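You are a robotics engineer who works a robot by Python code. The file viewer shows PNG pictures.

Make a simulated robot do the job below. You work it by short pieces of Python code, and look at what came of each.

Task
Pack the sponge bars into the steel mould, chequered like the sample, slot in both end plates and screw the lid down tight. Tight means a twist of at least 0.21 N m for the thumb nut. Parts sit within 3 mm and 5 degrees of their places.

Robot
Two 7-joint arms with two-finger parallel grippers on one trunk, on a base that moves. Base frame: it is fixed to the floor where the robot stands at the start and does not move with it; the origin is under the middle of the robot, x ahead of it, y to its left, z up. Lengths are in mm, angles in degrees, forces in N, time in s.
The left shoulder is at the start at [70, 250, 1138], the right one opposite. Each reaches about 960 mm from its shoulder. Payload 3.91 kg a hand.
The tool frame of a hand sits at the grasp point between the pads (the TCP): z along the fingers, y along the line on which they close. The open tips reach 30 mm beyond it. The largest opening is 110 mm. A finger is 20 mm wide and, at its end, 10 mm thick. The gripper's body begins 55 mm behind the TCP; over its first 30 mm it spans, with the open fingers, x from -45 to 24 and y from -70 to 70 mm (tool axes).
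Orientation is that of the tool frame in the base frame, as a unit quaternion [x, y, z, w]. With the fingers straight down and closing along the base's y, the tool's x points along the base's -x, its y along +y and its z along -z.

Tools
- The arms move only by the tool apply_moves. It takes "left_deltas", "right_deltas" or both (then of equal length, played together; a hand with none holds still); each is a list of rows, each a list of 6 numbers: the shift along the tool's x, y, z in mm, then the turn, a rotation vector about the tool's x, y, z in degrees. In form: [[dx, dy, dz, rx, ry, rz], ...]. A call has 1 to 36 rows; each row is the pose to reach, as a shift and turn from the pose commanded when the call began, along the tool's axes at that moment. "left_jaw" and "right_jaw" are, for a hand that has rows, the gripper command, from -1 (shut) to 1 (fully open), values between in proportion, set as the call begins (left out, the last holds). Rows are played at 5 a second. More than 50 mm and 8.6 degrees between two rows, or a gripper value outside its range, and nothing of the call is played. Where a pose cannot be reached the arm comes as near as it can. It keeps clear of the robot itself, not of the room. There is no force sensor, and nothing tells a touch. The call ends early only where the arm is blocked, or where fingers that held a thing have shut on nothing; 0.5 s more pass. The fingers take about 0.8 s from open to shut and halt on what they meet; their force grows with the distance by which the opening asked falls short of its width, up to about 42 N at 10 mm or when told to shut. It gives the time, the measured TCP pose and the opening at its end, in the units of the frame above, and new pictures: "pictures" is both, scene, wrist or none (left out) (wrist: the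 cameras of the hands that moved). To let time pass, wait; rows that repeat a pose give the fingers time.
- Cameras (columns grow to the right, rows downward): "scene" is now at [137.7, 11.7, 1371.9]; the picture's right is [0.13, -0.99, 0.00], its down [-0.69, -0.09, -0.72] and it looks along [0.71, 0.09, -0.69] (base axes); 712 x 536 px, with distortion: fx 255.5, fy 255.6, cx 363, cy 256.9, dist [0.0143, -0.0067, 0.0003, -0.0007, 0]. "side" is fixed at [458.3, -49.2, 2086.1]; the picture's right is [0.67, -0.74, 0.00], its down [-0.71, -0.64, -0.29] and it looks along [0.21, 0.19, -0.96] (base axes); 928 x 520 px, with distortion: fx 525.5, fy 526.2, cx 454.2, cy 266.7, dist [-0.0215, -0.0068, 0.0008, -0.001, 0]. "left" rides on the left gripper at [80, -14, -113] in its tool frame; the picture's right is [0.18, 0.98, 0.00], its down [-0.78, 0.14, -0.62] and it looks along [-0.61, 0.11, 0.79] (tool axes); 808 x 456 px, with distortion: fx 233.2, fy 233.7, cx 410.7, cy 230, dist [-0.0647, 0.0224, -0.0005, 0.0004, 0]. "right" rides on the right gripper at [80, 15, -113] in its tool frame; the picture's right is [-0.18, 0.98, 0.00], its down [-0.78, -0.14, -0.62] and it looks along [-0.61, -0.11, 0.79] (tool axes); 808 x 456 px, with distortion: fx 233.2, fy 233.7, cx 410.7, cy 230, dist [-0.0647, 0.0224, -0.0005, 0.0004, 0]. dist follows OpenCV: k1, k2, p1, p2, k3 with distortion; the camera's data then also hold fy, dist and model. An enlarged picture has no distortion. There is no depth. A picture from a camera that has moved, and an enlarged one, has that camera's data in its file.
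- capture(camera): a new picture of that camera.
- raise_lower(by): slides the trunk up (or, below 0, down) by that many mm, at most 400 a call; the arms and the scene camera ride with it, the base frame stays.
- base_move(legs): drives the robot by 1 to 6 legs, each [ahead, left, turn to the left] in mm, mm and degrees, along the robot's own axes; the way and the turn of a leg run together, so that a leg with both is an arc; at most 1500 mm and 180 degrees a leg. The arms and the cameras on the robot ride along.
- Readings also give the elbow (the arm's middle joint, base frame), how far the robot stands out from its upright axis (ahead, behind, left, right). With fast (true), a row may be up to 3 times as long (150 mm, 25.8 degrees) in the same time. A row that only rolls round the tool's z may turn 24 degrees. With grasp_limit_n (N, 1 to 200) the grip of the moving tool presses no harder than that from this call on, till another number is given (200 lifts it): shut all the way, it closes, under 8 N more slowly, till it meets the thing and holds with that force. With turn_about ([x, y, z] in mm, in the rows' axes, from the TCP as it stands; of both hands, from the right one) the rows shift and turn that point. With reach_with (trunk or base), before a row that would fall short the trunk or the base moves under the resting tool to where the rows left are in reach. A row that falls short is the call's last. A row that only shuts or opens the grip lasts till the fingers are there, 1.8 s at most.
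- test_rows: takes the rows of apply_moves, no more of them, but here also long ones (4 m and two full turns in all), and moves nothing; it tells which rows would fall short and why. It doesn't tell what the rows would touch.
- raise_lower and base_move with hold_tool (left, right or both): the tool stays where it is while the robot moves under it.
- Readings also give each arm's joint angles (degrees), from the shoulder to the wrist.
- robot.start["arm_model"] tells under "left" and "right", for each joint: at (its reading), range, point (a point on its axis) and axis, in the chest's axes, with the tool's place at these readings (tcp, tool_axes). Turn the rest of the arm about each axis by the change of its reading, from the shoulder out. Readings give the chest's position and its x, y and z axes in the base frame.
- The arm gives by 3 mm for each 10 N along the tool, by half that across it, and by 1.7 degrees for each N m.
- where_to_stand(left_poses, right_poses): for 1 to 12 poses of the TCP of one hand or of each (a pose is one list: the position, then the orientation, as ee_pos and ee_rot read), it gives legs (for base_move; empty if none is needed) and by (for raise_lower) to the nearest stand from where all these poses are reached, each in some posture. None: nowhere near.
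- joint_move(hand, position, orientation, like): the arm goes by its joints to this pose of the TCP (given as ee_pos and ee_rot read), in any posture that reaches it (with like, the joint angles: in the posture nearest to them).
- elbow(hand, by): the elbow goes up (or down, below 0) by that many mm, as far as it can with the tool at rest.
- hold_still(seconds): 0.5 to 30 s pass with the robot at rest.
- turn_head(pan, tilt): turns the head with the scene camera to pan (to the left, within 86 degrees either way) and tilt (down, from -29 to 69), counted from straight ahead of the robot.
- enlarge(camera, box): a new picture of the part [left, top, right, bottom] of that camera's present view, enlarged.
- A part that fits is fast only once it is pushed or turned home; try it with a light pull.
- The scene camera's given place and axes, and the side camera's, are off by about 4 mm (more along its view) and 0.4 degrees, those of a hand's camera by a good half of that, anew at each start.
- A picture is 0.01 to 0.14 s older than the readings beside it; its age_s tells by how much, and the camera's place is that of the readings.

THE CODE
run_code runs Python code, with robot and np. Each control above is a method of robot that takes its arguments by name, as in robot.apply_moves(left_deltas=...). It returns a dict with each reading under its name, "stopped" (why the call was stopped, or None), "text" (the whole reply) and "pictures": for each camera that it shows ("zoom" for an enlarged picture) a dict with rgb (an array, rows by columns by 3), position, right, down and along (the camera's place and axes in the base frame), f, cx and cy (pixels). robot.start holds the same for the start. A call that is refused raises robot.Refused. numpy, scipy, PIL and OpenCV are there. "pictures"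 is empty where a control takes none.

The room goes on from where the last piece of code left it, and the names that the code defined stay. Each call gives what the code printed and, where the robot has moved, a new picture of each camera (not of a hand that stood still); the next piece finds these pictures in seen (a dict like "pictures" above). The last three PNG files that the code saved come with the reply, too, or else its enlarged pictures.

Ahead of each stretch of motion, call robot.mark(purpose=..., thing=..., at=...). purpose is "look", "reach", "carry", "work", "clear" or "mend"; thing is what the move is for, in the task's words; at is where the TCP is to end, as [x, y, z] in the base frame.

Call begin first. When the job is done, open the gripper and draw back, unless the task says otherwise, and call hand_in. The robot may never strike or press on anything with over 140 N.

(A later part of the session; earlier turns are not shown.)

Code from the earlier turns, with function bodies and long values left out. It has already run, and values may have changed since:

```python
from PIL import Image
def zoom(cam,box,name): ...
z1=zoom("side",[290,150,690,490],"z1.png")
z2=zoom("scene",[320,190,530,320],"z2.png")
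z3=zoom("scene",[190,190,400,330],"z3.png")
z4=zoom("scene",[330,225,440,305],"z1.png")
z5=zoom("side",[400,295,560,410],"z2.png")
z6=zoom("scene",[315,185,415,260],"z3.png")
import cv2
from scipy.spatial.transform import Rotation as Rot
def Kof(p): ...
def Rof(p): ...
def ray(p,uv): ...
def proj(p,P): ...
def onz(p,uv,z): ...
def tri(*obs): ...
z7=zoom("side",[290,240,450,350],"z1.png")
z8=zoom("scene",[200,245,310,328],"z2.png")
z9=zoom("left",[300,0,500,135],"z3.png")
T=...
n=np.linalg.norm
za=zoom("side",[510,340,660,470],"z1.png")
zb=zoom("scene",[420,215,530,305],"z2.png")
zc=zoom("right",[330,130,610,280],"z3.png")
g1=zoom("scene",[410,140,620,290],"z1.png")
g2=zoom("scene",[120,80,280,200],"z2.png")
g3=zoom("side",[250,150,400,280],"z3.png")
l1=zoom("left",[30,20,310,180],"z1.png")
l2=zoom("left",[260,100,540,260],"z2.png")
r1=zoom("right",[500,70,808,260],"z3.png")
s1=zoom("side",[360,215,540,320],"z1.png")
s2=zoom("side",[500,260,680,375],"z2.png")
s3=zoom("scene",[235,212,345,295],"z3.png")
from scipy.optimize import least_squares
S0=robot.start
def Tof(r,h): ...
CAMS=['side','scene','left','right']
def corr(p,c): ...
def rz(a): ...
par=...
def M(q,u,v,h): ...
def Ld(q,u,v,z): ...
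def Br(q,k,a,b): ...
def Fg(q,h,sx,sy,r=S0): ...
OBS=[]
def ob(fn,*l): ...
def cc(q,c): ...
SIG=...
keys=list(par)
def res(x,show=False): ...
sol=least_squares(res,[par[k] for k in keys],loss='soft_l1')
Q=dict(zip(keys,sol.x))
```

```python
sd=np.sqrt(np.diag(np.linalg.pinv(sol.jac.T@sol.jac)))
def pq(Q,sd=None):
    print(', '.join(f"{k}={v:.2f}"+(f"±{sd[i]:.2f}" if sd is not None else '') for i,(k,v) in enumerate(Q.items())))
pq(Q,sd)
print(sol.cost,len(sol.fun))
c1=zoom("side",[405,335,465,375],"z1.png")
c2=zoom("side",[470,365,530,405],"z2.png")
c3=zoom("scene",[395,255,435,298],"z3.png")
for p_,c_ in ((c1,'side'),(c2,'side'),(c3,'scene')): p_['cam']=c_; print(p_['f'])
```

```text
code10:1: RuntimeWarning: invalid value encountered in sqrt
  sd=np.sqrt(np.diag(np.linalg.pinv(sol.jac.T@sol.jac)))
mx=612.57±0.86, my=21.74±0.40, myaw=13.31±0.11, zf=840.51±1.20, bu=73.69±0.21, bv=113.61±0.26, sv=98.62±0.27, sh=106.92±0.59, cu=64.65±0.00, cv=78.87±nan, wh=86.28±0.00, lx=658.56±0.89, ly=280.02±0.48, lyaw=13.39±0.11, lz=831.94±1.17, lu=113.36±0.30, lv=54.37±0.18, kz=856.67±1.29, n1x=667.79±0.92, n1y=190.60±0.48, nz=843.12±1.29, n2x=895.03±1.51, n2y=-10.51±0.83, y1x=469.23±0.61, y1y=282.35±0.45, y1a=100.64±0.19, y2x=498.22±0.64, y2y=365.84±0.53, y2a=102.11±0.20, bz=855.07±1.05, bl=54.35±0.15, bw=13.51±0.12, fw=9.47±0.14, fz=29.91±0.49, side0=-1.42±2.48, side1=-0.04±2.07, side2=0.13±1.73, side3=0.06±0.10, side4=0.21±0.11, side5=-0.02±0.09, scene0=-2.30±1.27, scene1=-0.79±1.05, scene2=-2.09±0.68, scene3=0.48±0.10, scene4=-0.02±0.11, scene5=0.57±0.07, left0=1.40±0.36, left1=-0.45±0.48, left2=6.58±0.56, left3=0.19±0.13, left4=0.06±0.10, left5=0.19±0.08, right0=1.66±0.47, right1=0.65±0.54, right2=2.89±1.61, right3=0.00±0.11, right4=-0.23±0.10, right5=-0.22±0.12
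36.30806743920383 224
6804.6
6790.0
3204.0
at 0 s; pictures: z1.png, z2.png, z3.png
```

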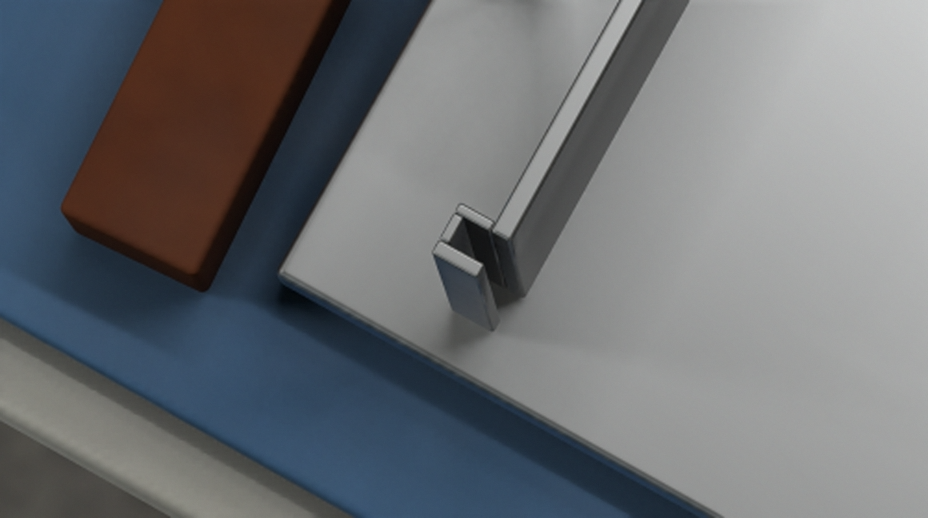

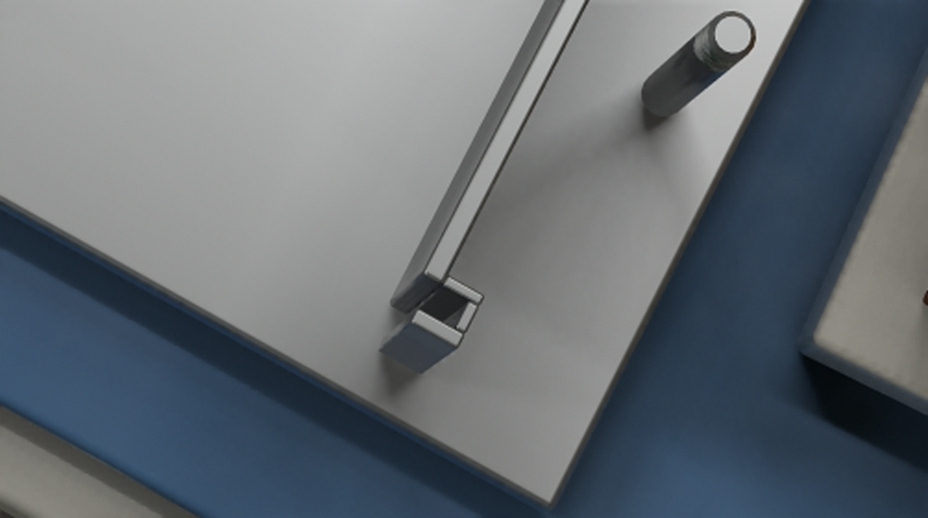

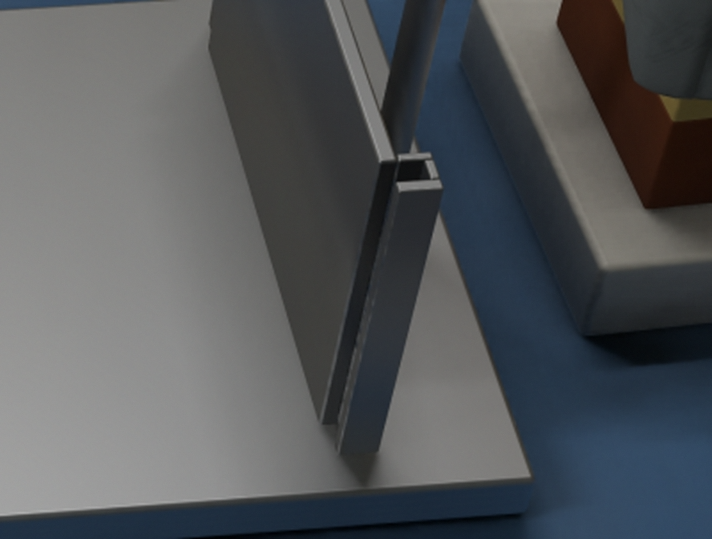

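```python
def C(p): return corr(p,cc(Q,p['cam']))
def toM(P): return rz(Q['myaw']).T@(np.array(P)-np.array([Q['mx'],Q['my'],Q['zf']]))
def trc(*obs): return tri(*[(C(p),uv) for p,uv in obs])
for k,(a,b) in {'wall top inner':((424,273),(380,163)),'wall top outer':((443,283),(397,162)),'wall bottom inner':((390,303),(320,424)),
 'ch out front in':((411,322),(398,192)),'ch out front out':((457,347),(442,190)),'ch out slot side':((418,309),(398,182)),'ch in slot side':((444,286),(399,160)),'ch in back':((450,276),(398,154)),'ch in back out':((484,295),(430,152)),'slot bottom near':((455,328),(432,180)),'slot bottom far':((468,301),(424,160))}.items():
    Pp,e=trc((c2,a),(c3,b)); print(k,toM(Pp),e)
for k,uv in {'wall in':(511,239),'wall out':(492,229),'ch front in':(478,277),'ch front out':(432,252),'slot near':(484,265),'slot far':(491,227),'slot bot near':(450,244),'slot bot far':(463,217)}.items():
    print(k,toM(onz(C(c1),uv,Q['zf']+82)))
print('wall bottom',toM(onz(C(c1),(524,296),Q['zf'])))
# plates
for k,(a,b) in {'p1 TL':((555,151),(110,201)),'p1 TR':((856,307),(475,184)),'p2 TL':((605,66),(110,139)),'p2 TR':((903,219),(459,123)),
 't1 L':((672,193),(248,153)),'t1 R':((747,231),(339,149)),'t2 L':((721,104),(241,92)),'t2 R':((796,142),(329,88))}.items():
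    Pp,e=trc((s1,a),(z6,b)); print(k,Pp,toM(Pp),e)
d1=zoom("side",[465,228,540,285],"z1.png")
d2=zoom("scene",[325,192,388,240],"z2.png")
d3=zoom("side",[425,275,485,320],"z3.png")
for p_,c_ in ((d1,'side'),(d2,'scene'),(d3,'side')): p_['cam']=c_; print(p_['f'])
```

```text
wall top inner [-56.75 -72.66  81.48] [0.0, 0.0]
wall top outer [-56.62 -76.15  81.27] [0.1, 0.1]
wall bottom inner [-56.68 -72.54   0.87] [0.0, 0.0]
ch out front in [-64.85 -74.27  81.77] [0.2, 0.2]
ch out front out [-64.75 -82.94  81.39] [0.1, 0.1]
ch out slot side [-62.54 -74.54  82.17] [0.1, 0.1]
ch in slot side [-57.02 -76.39  82.21] [0.2, 0.2]
ch in back [-55.1  -76.63  81.88] [0.1, 0.1]
ch in back out [-55.1  -83.02  81.82] [0.1, 0.1]
slot bottom near [-62.27 -81.38  81.77] [0.0, 0.0]
slot bottom far [-57.3  -81.15  82.09] [0.0, 0.0]
wall in [-56.32  72.46  82.  ]
wall out [-56.4   76.12  82.  ]
ch front in [-64.61  74.24  82.  ]
ch front out [-64.7   83.16  82.  ]
slot near [-62.36  74.33  82.  ]
slot far [-56.19  76.44  82.  ]
slot bot near [-62.05  81.14  82.  ]
slot bot far [-57.    81.45  82.  ]
wall bottom [-56.36  72.74   0.  ]
p1 TL [773.2  197.76 919.6 ] [196.83 134.33  79.08] [0.0, 0.0]
p1 TR [809.93  42.66 918.99] [196.87 -25.06  78.47] [0.1, 0.1]
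p2 TL [821.6  208.82 918.89] [246.48 133.95  78.38] [0.1, 0.1]
p2 TR [857.84  53.86 918.92] [246.08 -25.19  78.4 ] [0.2, 0.2]
t1 L [788.83 139.51 939.36] [198.63  74.05  98.84] [0.0, 0.0]
t1 R [798.21 101.63 938.94] [199.04  35.02  98.42] [0.1, 0.1]
t2 L [837.62 151.24 938.64] [248.81  74.23  98.13] [0.1, 0.1]
t2 R [846.75 112.85 938.63] [248.86  34.78  98.12] [0.2, 0.2]
4775.5
2873.3
6051.4
at 0 s; pictures: z1.png, z2.png, z3.png
```

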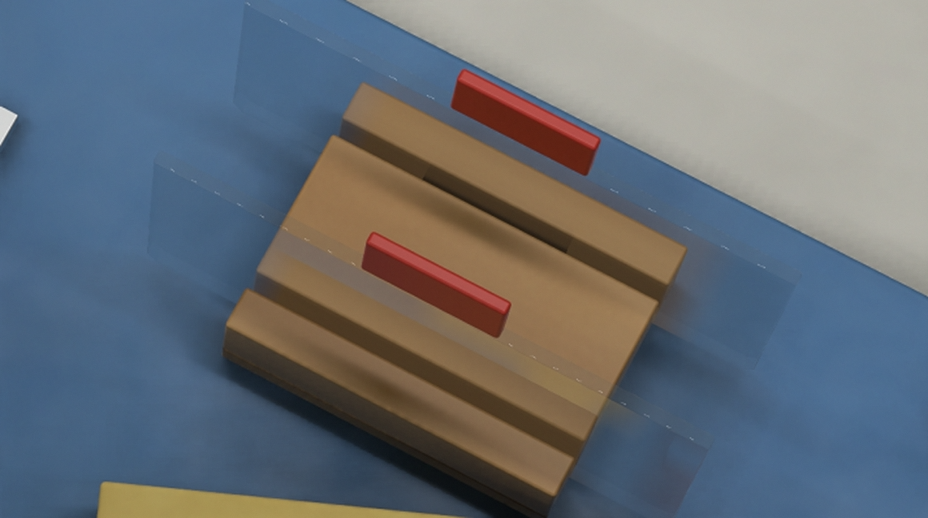

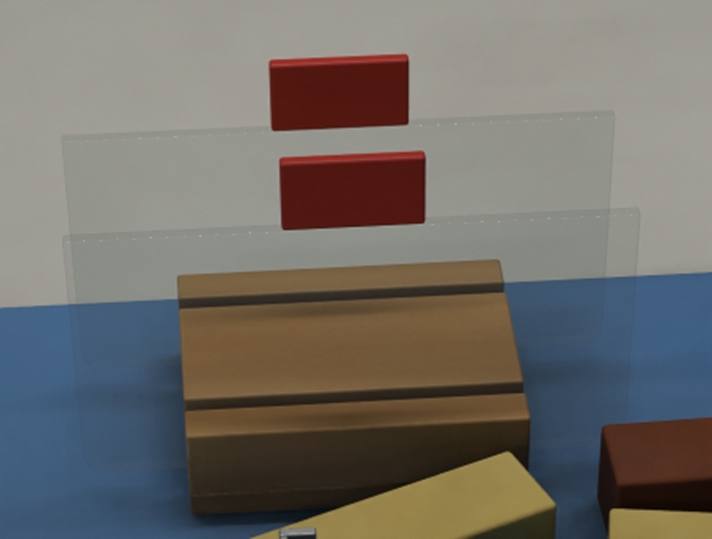

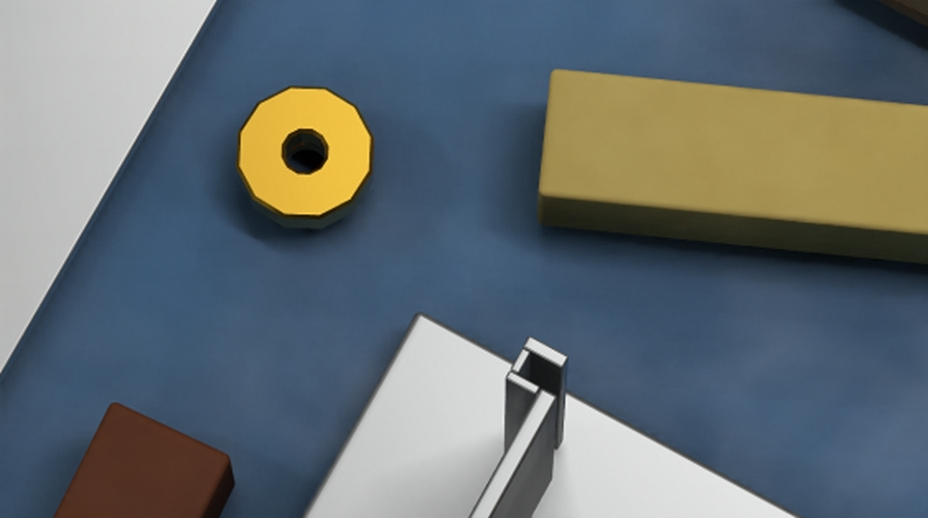

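```python
from scipy.ndimage import map_coordinates, gaussian_filter
picks={'Ba':(s2,[(146,124),(331,213),(309,259),(124,168)]),'Ya':(s2,[(109,181),(276,304),(245,345),(79,221)]),
'Bb':(s2,[(474,143),(517,168),(416,338),(372,313)]),'Bc':(s2,[(535,184),(585,195),(551,394),(499,383)]),
'Yb':(s2,[(651,236),(702,235),(725,443),(672,444)]),'Yc':(s2,[(350,388),(557,439),(548,491),(340,439)]),
'Yd':(s1,[(526,326),(748,347),(745,401),(521,379)]),'Bd':(s1,[(22,8),(230,53),(217,101),(8,56)]),
'Be':(g3,[(700,105),(840,188),(818,220),(678,137)]),'Bf':(z7,[(305,26),(435,177),(395,209),(265,57)]),
'Y1':(z7,[(295,353),(325,309),(503,418),(473,463)]),'Y2':(z7,[(221,208),(251,164),(427,266),(399,310)]),
'Bg':(z5,[(213,68),(258,87),(166,274),(121,254)]),'Bh':(za,[(302,299),(477,404),(455,447),(280,341)]),'Ye':(za,[(571,283),(614,304),(546,487),(502,465)])}
BARS={}
for k,(p,l) in picks.items():
    X=np.array([onz(C(p),uv,Q['bz']) for uv in l]);c=X.mean(0);u,s,vt=np.linalg.svd((X-c)[:,:2])
    a=np.degrees(np.arctan2(vt[0,1],vt[0,0]))%180
    BARS[k]=[c[0],c[1],a]; print(k,c,round(a,1),s)
def zm(cam,box):
    p=robot.enlarge(camera=cam,box=[float(b) for b in box])["pictures"]["zoom"];p['cam']=cam;return p
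SIZE={'side':(928,520),'scene':(712,536),'left':(808,456),'right':(808,456)}
def cap(cam):
    p=robot.capture(camera=cam)["pictures"][cam];p['cam']=cam;return p
def zoom_at(cam,pts,margin=4,full=None,minw=0):
    full=full or cap(cam); uv=proj(C(full),pts); W,H=SIZE[cam]
    lo=uv.min(0)-margin;hi=uv.max(0)+margin
    c=(lo+hi)/2;w=max(hi[0]-lo[0],(hi[1]-lo[1])*W/H,minw);w=min(w,W);h=w*H/W
    c[0]=np.clip(c[0],w/2,W-w/2);c[1]=np.clip(c[1],h/2,H-h/2)
    return zm(cam,[max(0,int(c[0]-w/2)),max(0,int(c[1]-h/2)),min(W,int(c[0]+w/2+1)),min(H,int(c[1]+h/2+1))])
def box_corners(c,R,h):
    return np.array([c+R@(np.array([i,j,k])*h) for i in(-1,1) for j in(-1,1) for k in(-1,1)])
def box_edges(c,R,h,eye,kind='sil',r=0.):
    # edges as (axis, sign1, sign2); silhouette: exactly one of the two faces is seen
    e=R.T@(np.array(eye)-c);out=[]
    for ax in range(3):
        a,b=[i for i in range(3) if i!=ax]
        for sa in(-1,1):
            for sb in(-1,1):
                va=sa*e[a]>h[a];vb=sb*e[b]>h[b]
                if (kind=='sil' and va!=vb) or (kind=='all' and (va or vb)): out.append((ax,a,b,sa,sb))
    return out
def edge_pts(c,R,h,ed,ts):
    ax,a,b,sa,sb=ed;L=np.zeros((len(ts),3));L[:,ax]=np.array(ts)*h[ax];L[:,a]=sa*h[a];L[:,b]=sb*h[b]
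    return c+L@R.T
def prep(p):
    if 'g' not in p: p['g']=[gaussian_filter(np.sqrt(p['rgb'][:,:,i].astype(float)+4),1.0) for i in range(3)]
    return p['g']
def find_edge(p,uv,nrm,k):
    g=prep(p);s=np.arange(-k,k+.01,.25);xy=uv[None]+s[:,None]*nrm[None];H,W=g[0].shape
    if xy[:,0].min()<1 or xy[:,1].min()<1 or xy[:,0].max()>W-2 or xy[:,1].max()>H-2: return None
    v=np.array([map_coordinates(gi,[xy[:,1],xy[:,0]],order=1) for gi in g])
    d=np.sqrt((gaussian_filter(np.gradient(v,axis=1),(0,2))**2).sum(0))*4
    i=int(np.argmax(d))
    if i in(0,len(s)-1) or d[i]<0.08: return None
    return uv+s[i]*nrm
def fit_edges(model,x0,pics,ks=(8,4,3),prior=None,draw=None,Cf=None):
    # model(x,eye) -> list of arrays of 3D points along edges
    x=np.array(x0,float);Cf=Cf or C;cp=[Cf(p) for p in pics]
    for k in ks:
        data=[]
        for p,q in zip(pics,cp):
            f=model(x,q['position']);E=f(x);idx=[];tg=[];ns=[];o=0
            for Pp in E:
                uv=proj(q,Pp);t=np.gradient(uv,axis=0);t/=np.linalg.norm(t,axis=1)[:,None]+1e-9
                for j in range(len(uv)):
                    nr=np.array([-t[j,1],t[j,0]]);e=find_edge(p,uv[j],nr,k)
                    if e is not None: idx.append(o+j);tg.append(e);ns.append(nr)
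                o+=len(uv)
            data.append((f,q,np.array(idx,int),np.array(tg).reshape(-1,2),np.array(ns).reshape(-1,2)))
        def rs(x):
            r=[((proj(q,np.vstack(f(x)))[idx]-tg)*ns).sum(1) for f,q,idx,tg,ns in data]
            if prior is not None: r.append(prior(x))
            return np.concatenate(r)
        so=least_squares(rs,x,loss='cauchy',f_scale=1.0);x=so.x
    if draw:
        for (f,q,idx,tg,ns),p,nm in zip(data,pics,draw):
            if not nm: continue
            im=p['rgb'].copy()
            for uv in proj(q,np.vstack(f(x))): 
                if np.abs(uv).max()<3000: cv2.circle(im,tuple(int(round(v)) for v in uv),1,(255,0,255),-1)
            Image.fromarray(im).save(nm)
    return x,float(np.median(np.abs(so.fun))),len(so.fun)
def barmodel(x,eye):
    def geo(x): return np.array([x[0],x[1],Q['bz']-14]),rz(x[2]),np.array([x[3],x[4],14.])
    eds=box_edges(*geo(x),eye)
    return lambda x:[edge_pts(*geo(x),e,np.linspace(-.9,.9,24) if e[0]==0 else np.linspace(-.7,.7,8)) for e in eds if e[0]!=2]
side0=cap('side');scene0=cap('scene')
for k,b in BARS.items():
    pz=zoom_at('side',box_corners(np.array([b[0],b[1],841]),rz(b[2]),np.array([55,14,14])),full=side0,minw=130)
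    x,e,m=fit_edges(barmodel,list(b)+[55,14],[pz],draw=['z1.png'] if k=='Ba' else None)
    print(k,x,round(e,2),m); BARS[k]=list(x[:3])
```

```text
Ba [794.67  -7.69 855.07] 105.1 [108.18  27.69]
Ya [746.97 -12.56 855.07] 94.3 [108.05  27.54]
Bb [ 851.6  -110.38  855.07] 8.6 [109.61  25.84]
Bc [ 865.57 -164.38  855.07] 27.5 [109.35  26.97]
Yb [ 894.97 -236.74  855.07] 42.3 [109.32  27.23]
Yc [ 769.83 -176.33  855.07] 118.0 [108.59  27.29]
Yd [734.97 109.56 855.07] 126.3 [109.35  27.06]
Bd [681.35 409.89 855.07] 119.1 [109.51  26.62]
Be [782.55 442.59 855.07] 99.6 [108.77  26.14]
Bf [552.16 401.9  855.07] 83.5 [109.7   26.15]
Y1 [469.39 282.58 855.07] 101.1 [108.18  26.58]
Y2 [498.26 365.67 855.07] 102.3 [108.45  26.82]
Bg [551.02 153.37 855.07] 16.7 [108.58  25.88]
Bh [ 601.53 -242.4   855.07] 101.4 [110.86  26.67]
Ye [ 664.95 -321.65  855.07] 16.6 [108.4   26.16]
Ba [794.59  -7.56 104.96  54.8   13.52] 0.01 64
Ya [747.41 -12.57  94.5   54.6   13.6 ] 0.02 64
Bb [ 852.04 -110.3     8.75   54.39   13.77] 0.14 64
Bc [ 865.66 -164.28   27.57   54.41   13.61] 0.01 64
Yb [ 895.33 -236.76   42.52   54.59   13.42] 0.01 64
Yc [ 769.42 -176.2   117.81   54.43   13.66] 0.0 64
Yd [734.9  109.91 126.15  54.65  13.56] 0.0 64
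Bd [681.1  411.15 118.74  54.43  13.47] 0.0 64
Be [782.29 443.36  98.87  54.32  13.47] 0.0 64
Bf [552.05 403.11  83.05  54.32  13.86] 0.02 64
Y1 [468.9  282.34 100.62  54.46  13.87] 0.0 64
Y2 [497.9  366.11 102.16  54.4   13.78] 0.02 60
Bg [551.34 153.51  16.67  54.56  13.72] 0.01 64
Bh [ 601.83 -243.99  100.51   54.51   13.79] 0.01 64
Ye [ 665.71 -321.5    16.39   53.8    13.45] 0.24 63
at 0 s; pictures: z1.png
```

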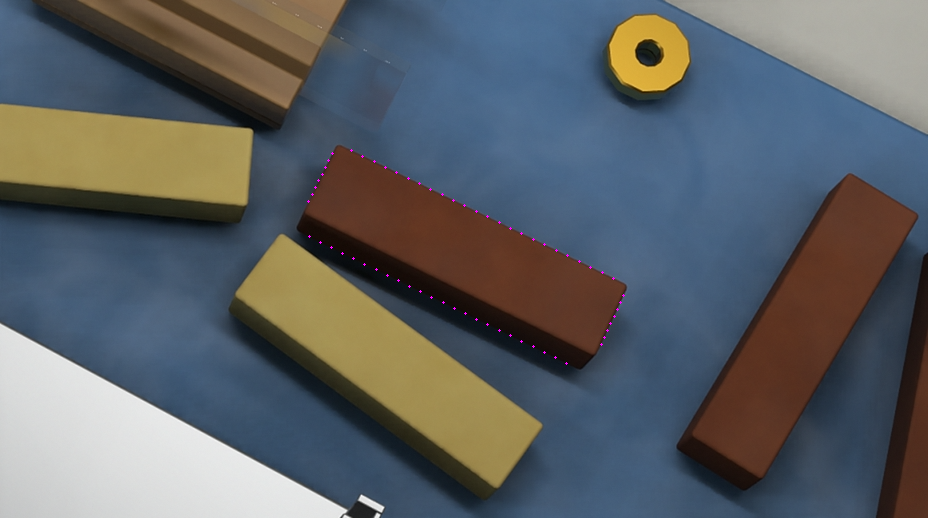

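```python
right0=cap('right');left0=cap('left')
print('jug cap',trc((scene0,(485,467)),(right0,(333,66))))
print('barrel handle', onz(C(right0),(130,65),600))
for z in (0,200,300,400):
    print(z,'ring scene',onz(C(scene0),(365,457),z),'side',[onz(C(side0),uv,z)[:2] for uv in ((350,429),(405,447),(437,490),(275,477),(305,443))],'right',onz(C(right0),(425,35),z))
print('barrel foot',onz(C(right0),(290,75),0),onz(C(scene0),(538,490),0),'jug foot',onz(C(right0),(368,62),0))
print('table corners',trc((scene0,(176,334)),(side0,(275,295))),trc((scene0,(552,303)),(side0,(625,494))))
print('cabinet',trc((scene0,(159,299)),(side0,(273,283))))
f1=zoom("side",[230,380,560,520],"z1.png")
f2=zoom("scene",[150,300,712,536],"z2.png")
f3=zoom("right",[0,0,600,220],"z3.png")
def Rdown(yaw): return rz(yaw)@np.diag([-1.,1,-1])
def pose(p,yaw): return list(map(float,p))+list(map(float,Rot.from_matrix(Rdown(yaw)).as_quat()))
r=robot.where_to_stand(left_poses=[pose([469,282,880],100),pose([782,443,880],99),pose([842,132,960],103),pose([612,22,890],13)],right_poses=[pose([895,-237,880],42),pose([895,-10,865],0),pose([612,22,890],13),pose([600,-244,880],100)])
print(r['text'])
```

```text
jug cap (array([ 314.19, -381.83,  275.14]), [0.2, 0.2])
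barrel handle [ 229.18 -764.55  600.  ]
0 ring scene [323.18  19.62   0.  ] side [array([171.22, 237.12]), array([264.67,  37.21]), array([ 234.66, -154.31]), array([-137.85,  322.5 ]), array([ 20.84, 327.29])] right [277.86 -32.91   0.  ]
200 ring scene [296.    18.78 200.  ] side [array([198.66, 209.77]), array([283.15,  29.03]), array([ 256.01, -144.13]), array([-80.78, 286.97]), array([ 62.7, 291.3])] right [285.57 -44.89 200.  ]
300 ring scene [282.41  18.37 300.  ] side [array([212.38, 196.1 ]), array([292.39,  24.94]), array([ 266.69, -139.04]), array([-52.24, 269.21]), array([ 83.63, 273.31])] right [289.43 -50.88 300.  ]
400 ring scene [268.82  17.95 400.  ] side [array([226.1 , 182.43]), array([301.63,  20.85]), array([ 277.37, -133.94]), array([-23.71, 251.44]), array([104.55, 255.31])] right [293.29 -56.87 400.  ]
barrel foot [ 304.55 -666.91    0.  ] [ 313.18 -676.77    0.  ] jug foot [ 326.57 -297.82    0.  ]
table corners (array([382.47, 491.85, 812.1 ]), [1.0, 1.0]) (array([ 598.09, -431.27,  817.63]), [1.0, 1.0])
cabinet (array([401.45, 470.49, 931.62]), [5.1, 5.1])
legs: [[300.0, 75.0, 0.0]]
by: 200.0
at 0 s; pictures: scene, side, z1.png, z2.png, z3.png
```

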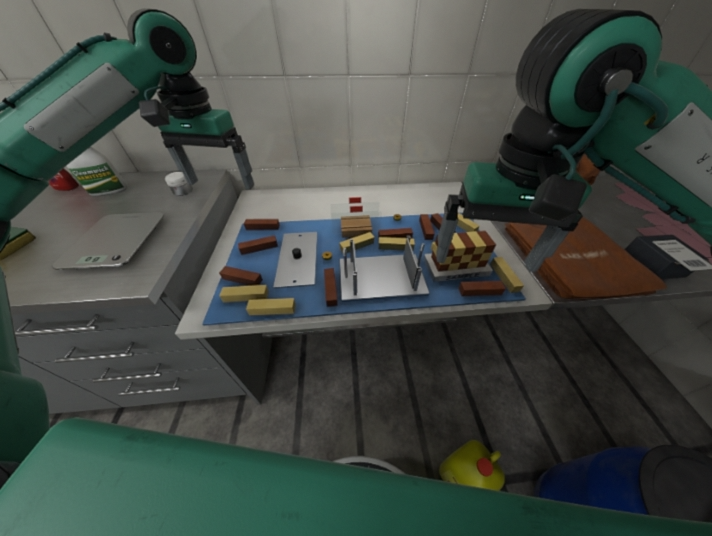

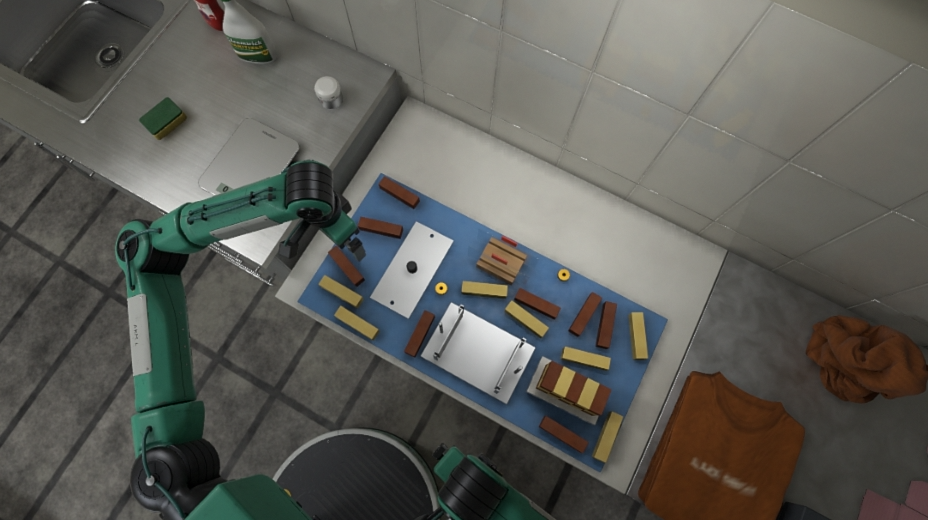

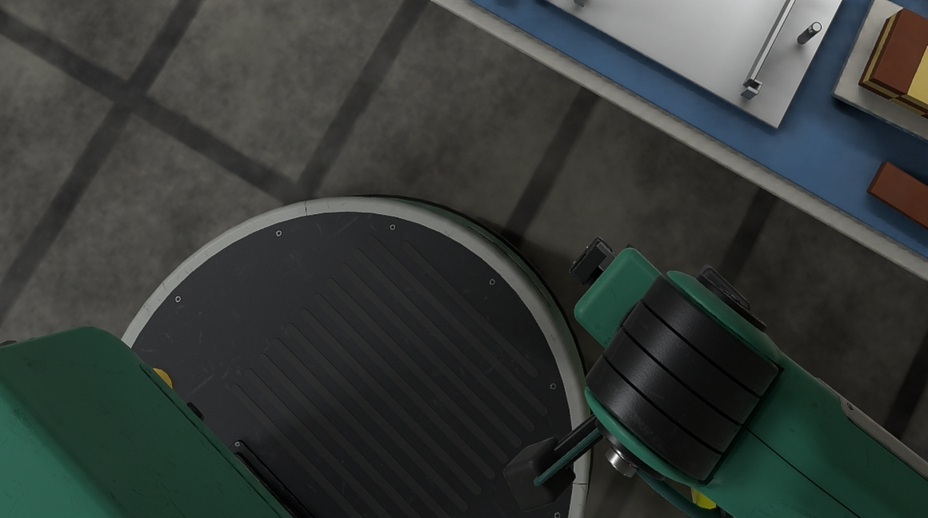

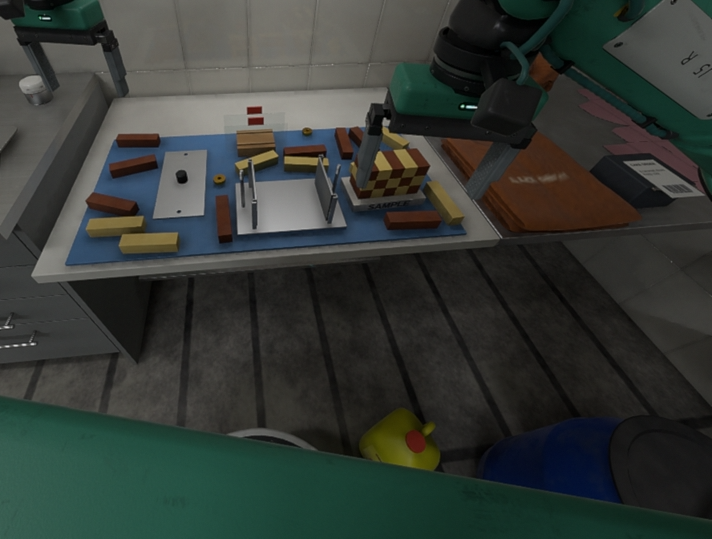

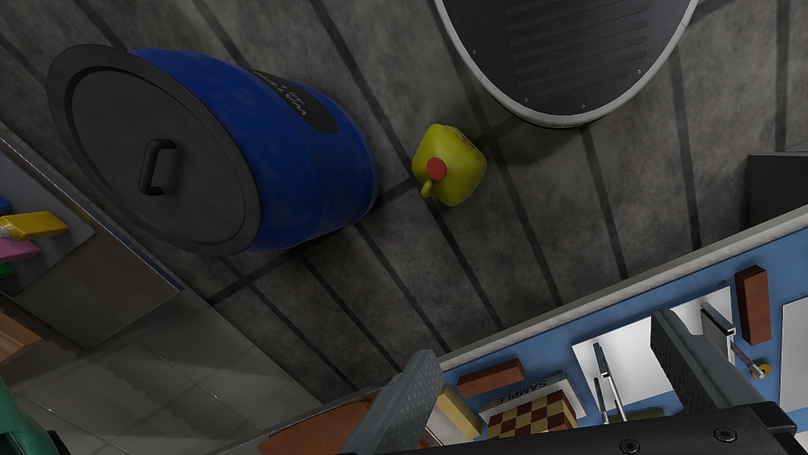

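```python
AM=robot.start['arm_model']
def fk(h,q):
    m=AM[h];R=np.eye(3);t=np.zeros(3);ax=[];pt=[]
    for i in range(7):
        a=np.array(m['axis'][i]);a/=n(a);p=np.array(m['point'][i])
        ax.append(R@a);pt.append(R@p+t)
        Ri=Rot.from_rotvec(a*np.radians(q[i]-m['at'][i])).as_matrix()
        t=t+R@(p-Ri@p);R=R@Ri
    return R@np.array(m['tcp'])+t,R@np.array(m['tool_axes']).T,np.array(ax),np.array(pt)
def ik(h,p,R,q0,it=60):
    q=np.array(q0,float);lo,hi=np.array(AM[h]['range']).T
    for _ in range(it):
        t,Rc,ax,pt=fk(h,q);e=np.r_[(p-t)/300,Rot.from_matrix(R@Rc.T).as_rotvec()]
        if n(e)<1e-4: break
        J=np.vstack([np.cross(ax,t-pt).T/300,ax.T]);act=np.ones(7)
        for _2 in range(3):
            Jw=J*act;dq=np.degrees(Jw.T@np.linalg.solve(Jw@Jw.T+1e-4*np.eye(6),e))
            bad=((q<=lo+.01)&(dq<0))|((q>=hi-.01)&(dq>0))
            if not bad.any(): break
            act[bad]=0
        q=np.clip(q+dq*min(1,15/(np.abs(dq).max()+1e-9)),lo,hi)
    return q,n(e)
def chain(h,stand,way,q0):
    Rc=rz(stand[2]);tc=np.array([stand[0],stand[1],stand[3]])+Rc@np.array([4,1,0.]);q=np.array(q0,float);out=[]
    t,R,_,_=fk(h,q);cur=np.r_[Rc@t+tc,stand[2]]
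    for w in way:
        w=np.array(w,float);N=int(max(n(w[:3]-cur[:3])/50,abs(w[3]-cur[3])/12))+1;em=0
        for s in np.linspace(0,1,N+1)[1:]:
            x=cur+(w-cur)*s;q,e=ik(h,Rc.T@(x[:3]-tc),Rc.T@Rdown(x[3]),q);em=max(em,e)
        cur=w;out.append((q.copy(),em,Rc@fk(h,q)[3][3]+tc))
    return out
for stand in ([150,20,8,1138],[150,20,8,1238]):
    print(stand)
    for h,ks in (('left',['Bg','Y1','Y2','Bf','Bd','Be','Yd','Ya','Ba']),('right',['Bh','Ye','Yc','Bb','Bc','Yb','Ya','Ba'])):
        for k in ks:
            b=BARS[k]
            for a in (b[2],b[2]-180):
                if abs(a-13)>125: continue
                o=chain(h,stand,[[612,22,1000,13],[612,22,900,13],[b[0],b[1],1000,a],[b[0],b[1],878,a]],AM[h]['at'])
                print(h,k,round(a),np.round(o[-1][0]),round(max(x[1] for x in o),4),np.round(o[-1][2]))
        print(h,'mould',np.round(o[1][0]),np.round(o[1][2]))
```

```text
[150, 20, 8, 1138]
left Bg 17 [ 78.  32. -90. 125.  78. -90. 101.] 0.0 [ 495.  520. 1069.]
left Y1 101 [ 127.   43. -147.  139.   90.  -50.  172.] 0.0821 [ 395.  573. 1307.]
left Y1 -79 [ 76.  58. -90. 141.  76. -88.  -4.] 0.0001 [ 357.  635. 1085.]
left Y2 102 [ 74.  70. -86. 135.  78. -86. 159.] 0.0001 [ 280.  664. 1099.]
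left Y2 -78 [ 77.  70. -90. 135.  79. -85. -21.] 0.0001 [ 282.  665. 1106.]
left Bf 83 [ 76.  69. -86. 124.  81. -85. 131.] 0.0 [ 289.  662. 1102.]
left Bf -97 [ 79.  69. -90. 124.  81. -84. -49.] 0.0001 [ 291.  662. 1109.]
left Bd 119 [ 78.  55. -84. 101.  82. -87. 157.] 0.0 [ 379.  624. 1089.]
left Bd -61 [ 81.  55. -88. 101.  84. -85. -23.] 0.0 [ 380.  625. 1101.]
left Be 99 [ 80.  45. -85.  78.  84. -87. 124.] 0.0 [ 439.  582. 1090.]
left Be -81 [ 82.  45. -88.  78.  85. -85. -56.] 0.0001 [ 440.  583. 1100.]
left Yd 126 [  53.    7.  -49.   87.   46. -115.  172.] 0.1836 [503. 355. 909.]
left Yd -54 [ 82.  17. -90.  88.  83. -87.   9.] 0.0 [ 551.  431. 1087.]
left Ya 94 [ 80.   1. -88.  74.  80. -90. 160.] 0.0 [ 577.  317. 1074.]
left Ya -86 [ 83.   1. -91.  75.  84. -87. -19.] 0.0 [ 580.  317. 1090.]
left Ba 105 [ 81.  -3. -87.  63.  80. -89. 163.] 0.0 [ 580.  294. 1077.]
left Ba -75 [ 83.  -3. -91.  63.  84. -87. -17.] 0.0 [ 582.  295. 1092.]
left mould [ 82.  11. -89. 105.  82. -91.  99.] [ 565.  390. 1085.]
right Bh 101 [ 121.   48. -147.  140. -113.   60. -172.] 0.4597 [ 537. -471. 1265.]
right Bh -79 [  61.   72.  -71.  131. -102.   89.  -35.] 0.0 [ 430. -572. 1077.]
right Ye 16 [  66.   77.  -74.  118.  -98.   86. -148.] 0.0 [ 407. -585. 1099.]
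right Yc 118 [ 117.   31. -147.  122. -123.   46. -172.] 0.8886 [ 595. -371. 1282.]
right Yc -62 [  69.   50.  -72.  101. -103.   94.  -62.] 0.0 [ 548. -473. 1045.]
right Bb 9 [  75.   36.  -77.   81. -103.   93. -137.] 0.0 [ 607. -388. 1056.]
right Bc 28 [  75.   40.  -77.   79. -102.   92. -162.] 0.0 [ 593. -416. 1062.]
right Yb 43 [ 105.   57. -118.   80.  -88.   76. -172.] 0.6584 [ 523. -510. 1189.]
right Ya 94 [ 132.   35. -147.  110.  -90.   54. -172.] 1.0274 [ 539. -402. 1351.]
right Ya -86 [  69.   30.  -73.   97. -107.   98.  -23.] 0.0 [ 611. -354. 1021.]
right Ba 105 [ 119.   11. -147.  109.  -99.   34. -172.] 1.3816 [ 611. -236. 1319.]
right Ba -75 [  72.   27.  -74.   87. -107.   97.  -40.] 0.0 [ 622. -333. 1029.]
right mould [  73.   29.  -79.  118. -102.   99.  -99.] [ 619. -344. 1035.]
[150, 20, 8, 1238]
left Bg 17 [ 69.  32. -96. 119.  66. -84.  99.] 0.0 [ 482.  515. 1114.]
left Y1 101 [ 34.  53. -63. 135.  54. -97. 164.] 0.0001 [ 291.  606. 1035.]
left Y1 -79 [  75.   55. -108.  135.   62.  -75.   -2.] 0.0001 [ 371.  625. 1170.]
left Y2 102 [ 61.  67. -88. 129.  65. -78. 159.] 0.0001 [ 284.  656. 1155.]
left Y2 -78 [  76.   66. -106.  129.   67.  -72.  -19.] 0.0001 [ 304.  657. 1192.]
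left Bf 83 [ 65.  66. -89. 119.  70. -76. 131.] 0.0 [ 297.  654. 1163.]
left Bf -97 [  78.   65. -105.  119.   73.  -71.  -47.] 0.0001 [ 312.  655. 1197.]
left Bd 119 [ 66.  52. -83.  97.  74. -80. 155.] 0.0 [ 378.  613. 1137.]
left Bd -61 [ 77.  52. -97.  97.  80. -73. -23.] 0.0 [ 391.  615. 1178.]
left Be 99 [ 71.  42. -84.  73.  78. -80. 122.] 0.0 [ 441.  568. 1139.]
left Be -81 [ 77.  42. -95.  73.  85. -74. -57.] 0.0001 [ 449.  570. 1170.]
left Yd 126 [  46.    7.  -51.   84.   40. -108.  171.] 0.0841 [471. 351. 969.]
left Yd -54 [ 76.  16. -96.  84.  78. -79.   8.] 0.0 [ 547.  420. 1145.]
left Ya 94 [ 69.  -1. -86.  69.  69. -86. 157.] 0.0 [ 558.  305. 1099.]
left Ya -86 [ 77.  -1. -98.  69.  80. -79. -21.] 0.0 [ 572.  305. 1144.]
left Ba 105 [ 70.  -5. -85.  57.  70. -85. 159.] 0.0 [ 562.  279. 1107.]
left Ba -75 [ 76.  -5. -96.  57.  81. -79. -20.] 0.0 [ 573.  280. 1144.]
left mould [ 73.  11. -94. 101.  72. -86.  96.] [ 551.  386. 1121.]
right Bh 101 [ 105.   49. -147.  132. -126.   55. -172.] 0.3454 [ 559. -471. 1293.]
right Bh -79 [  50.   69.  -74.  126. -114.   80.  -36.] 0.0 [ 429. -564. 1139.]
right Ye 16 [  61.   74.  -83.  113. -106.   74. -147.] 0.0 [ 420. -577. 1177.]
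right Yc 118 [ 104.   32. -147.  114. -132.   42. -172.] 0.5993 [ 616. -373. 1308.]
right Yc -62 [  60.   48.  -74.   96. -110.   86.  -64.] 0.0 [ 539. -464. 1102.]
right Bb 9 [  69.   34.  -81.   76. -106.   83. -139.] 0.0 [ 600. -378. 1117.]
right Bc 28 [  69.   38.  -82.   74. -104.   82. -163.] 0.0 [ 590. -405. 1127.]
right Yb 43 [  85.   49. -105.   76.  -98.   70. -172.] 0.5884 [ 568. -465. 1209.]
right Ya 94 [ 109.   11. -147.  104.  -94.   35. -172.] 1.059 [ 637. -231. 1353.]
right Ya -86 [  59.   29.  -73.   93. -116.   93.  -27.] 0.0 [ 588. -347. 1060.]
right Ba 105 [ 107.   11. -147.  101. -105.   33. -172.] 1.1458 [ 640. -230. 1342.]
right Ba -75 [  62.   25.  -74.   83. -115.   90.  -43.] 0.0 [ 603. -324. 1073.]
right mould [  65.   29.  -85.  114. -113.   92. -102.] [ 601. -348. 1087.]
at 0 s; pictures: none, as the robot has not moved
```

```python
for k,o in {'timer top':((scene0,(175,177)),(side0,(327,87))),'scale corner':((scene0,(165,213)),(side0,(300,141)),(left0,(573,232))),'scale front':((scene0,(127,265)),(left0,(634,102))),
 'counter back':((scene0,(228,171)),(side0,(397,70))),'counter front':((scene0,(157,297)),(left0,(583,14))),
 'sample TRF':((zb,(483,178)),(za,(527,298))),'sample TRB':((zb,(418,93)),(za,(568,196))),'sample TLB':((zb,(133,122)),(za,(329,82))),
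 'plinth FL':((zb,(112,368)),(za,(230,205))),'plinth FR':((zb,(462,333)),(za,(503,336))),'plinth BL':((zb,(55,236)),(za,(293,64))),
 'rack FL':((d2,(188,436)),(d1,(225,326))),'rack FR':((d2,(529,419)),(d1,(553,497))),'rack BR':((d2,(501,260)),(d1,(687,248))),'rack BL':((d2,(178,275)),(d1,(363,84))),
 'rack bottom':((d2,(193,516)),(d1,(224,356)))}.items():
    Pp,e=trc(*o);print(k,Pp,toM(Pp),e)
print('mat',[trc((z7,(122,290)),(z8,(17,513))),trc((g3,(686,93)),(s3,(48,76)),(l2,(585,372)))])
print('mould foot',trc((z4,(76,510)),(zc,(612,67))))
# gripper shape in the tool frame
t,R=Tof(S0,'left')
def on_toolplane(p,uv,h,r,ax,val):
    t,R=Tof(r,h);o,v=ray(C(p),uv);o=R.T@(o-t);v=R.T@v;return o+v*(val-o[ax])/v[ax]
for uv in ((163,200),(120,250),(88,252),(0,345)): print(on_toolplane(l2,uv,'left',S0,0,9))
for uv in ((254,243),(570,281),(229,299),(596,331)): print(on_toolplane(left0,uv,'left',S0,0,22))
```

```text
timer top [836.77 729.35 963.36] [381.03 637.02 122.85] [1.3, 1.3]
scale corner [697.46 692.9  918.09] [237.07 633.61  77.58] [2.9, 2.4, 3.3]
scale front [482.67 628.81 926.13] [ 13.3  620.67  85.61] [2.8, 2.8]
counter back [1019.54  669.46  901.42] [545.12 536.68  60.9 ] [0.6, 0.6]
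counter front [419.08 521.06 903.47] [-73.38 530.45  62.96] [6.2, 6.2]
sample TRF [ 675.05 -265.02  934.28] [  -5.2  -293.44   93.77] [0.2, 0.2]
sample TRB [ 732.05 -249.02  934.35] [  53.96 -290.98   93.83] [0.2, 0.2]
sample TLB [ 692.85 -116.05  933.75] [  46.41 -152.57   93.23] [1.1, 1.1]
plinth FL [ 617.   -120.65  851.63] [ -28.46 -139.58   11.11] [1.1, 1.1]
plinth FR [ 665.47 -283.99  848.35] [ -18.88 -309.69    7.84] [0.0, 0.0]
plinth BL [704.43 -97.57 848.62] [  61.93 -137.25    8.1 ] [0.1, 0.1]
rack FL [767.54 165.23 857.62] [183.84 103.98  17.11] [0.1, 0.1]
rack FR [790.54  69.35 856.68] [184.15   5.38  16.17] [0.1, 0.1]
rack BR [867.94  87.05 856.47] [263.55   4.79  15.95] [0.3, 0.3]
rack BL [844.61 183.27 857.27] [262.99 103.8   16.75] [0.2, 0.2]
rack bottom [768.67 165.33 826.74] [184.95 103.81 -13.78] [0.1, 0.1]
mat [(array([408.43, 433.4 , 826.01]), [0.2, 0.2]), (array([794.26, 524.96, 826.28]), [0.3, 1.2, 1.3])]
mould foot (array([512.22, 115.54, 832.41]), [0.2, 0.2])
[  9.   -63.94  28.88]
[  9.   -64.3    5.03]
[  9.   -69.25   2.54]
[  9.   -69.8  -27.75]
[ 22.   -54.67 -53.59]
[ 22.    56.24 -52.62]
[ 22.   -50.55 -73.94]
[ 22.    53.57 -72.51]
at 0 s; pictures: none, as the robot has not moved
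```

```python
robot.mark(purpose="reach",thing="sponge bars",at=[622,461,1145])
r=robot.base_move(legs=[[130,0,10]])
print(r['text']); ST=r
```

```text
time: 1.5
left_ee_pos: [619.1, 457.8, 1147.1]
left_ee_rot: [-0.086, 0.996, -0.001, 0.001]
left_grip_width: 110.1
left_joint angles: [97.8, 56.5, -70.1, 97.8, 98.5, -115.3, 44.0]
left_elbow: [328.1, 629.4, 1176.9]
right_ee_pos: [545.7, -43.0, 1152.0]
right_ee_rot: [-0.087, 0.996, 0.001, 0.001]
right_grip_width: 110.1
right_joint angles: [95.2, 33.6, -59.5, 122.3, -67.0, 115.1, -85.0]
right_elbow: [608.9, -370.0, 1180.7]
trunk travel left (down, up): [-573.0, 367.0]
robot x, y, heading: [129.6, 11.2, 10.1]
stands out: [616.0, 290.0, 654.0, 538.0]
chest position: [132.2, 12.6, 1138.5]
chest axes: [[0.985, 0.1723, -0.0016], [-0.1723, 0.985, -0.0002], [0.0016, 0.0005, 1.0]]
head pan, tilt: [7.3, 43.7]
at 1 s; pictures: scene, right, left, side
```

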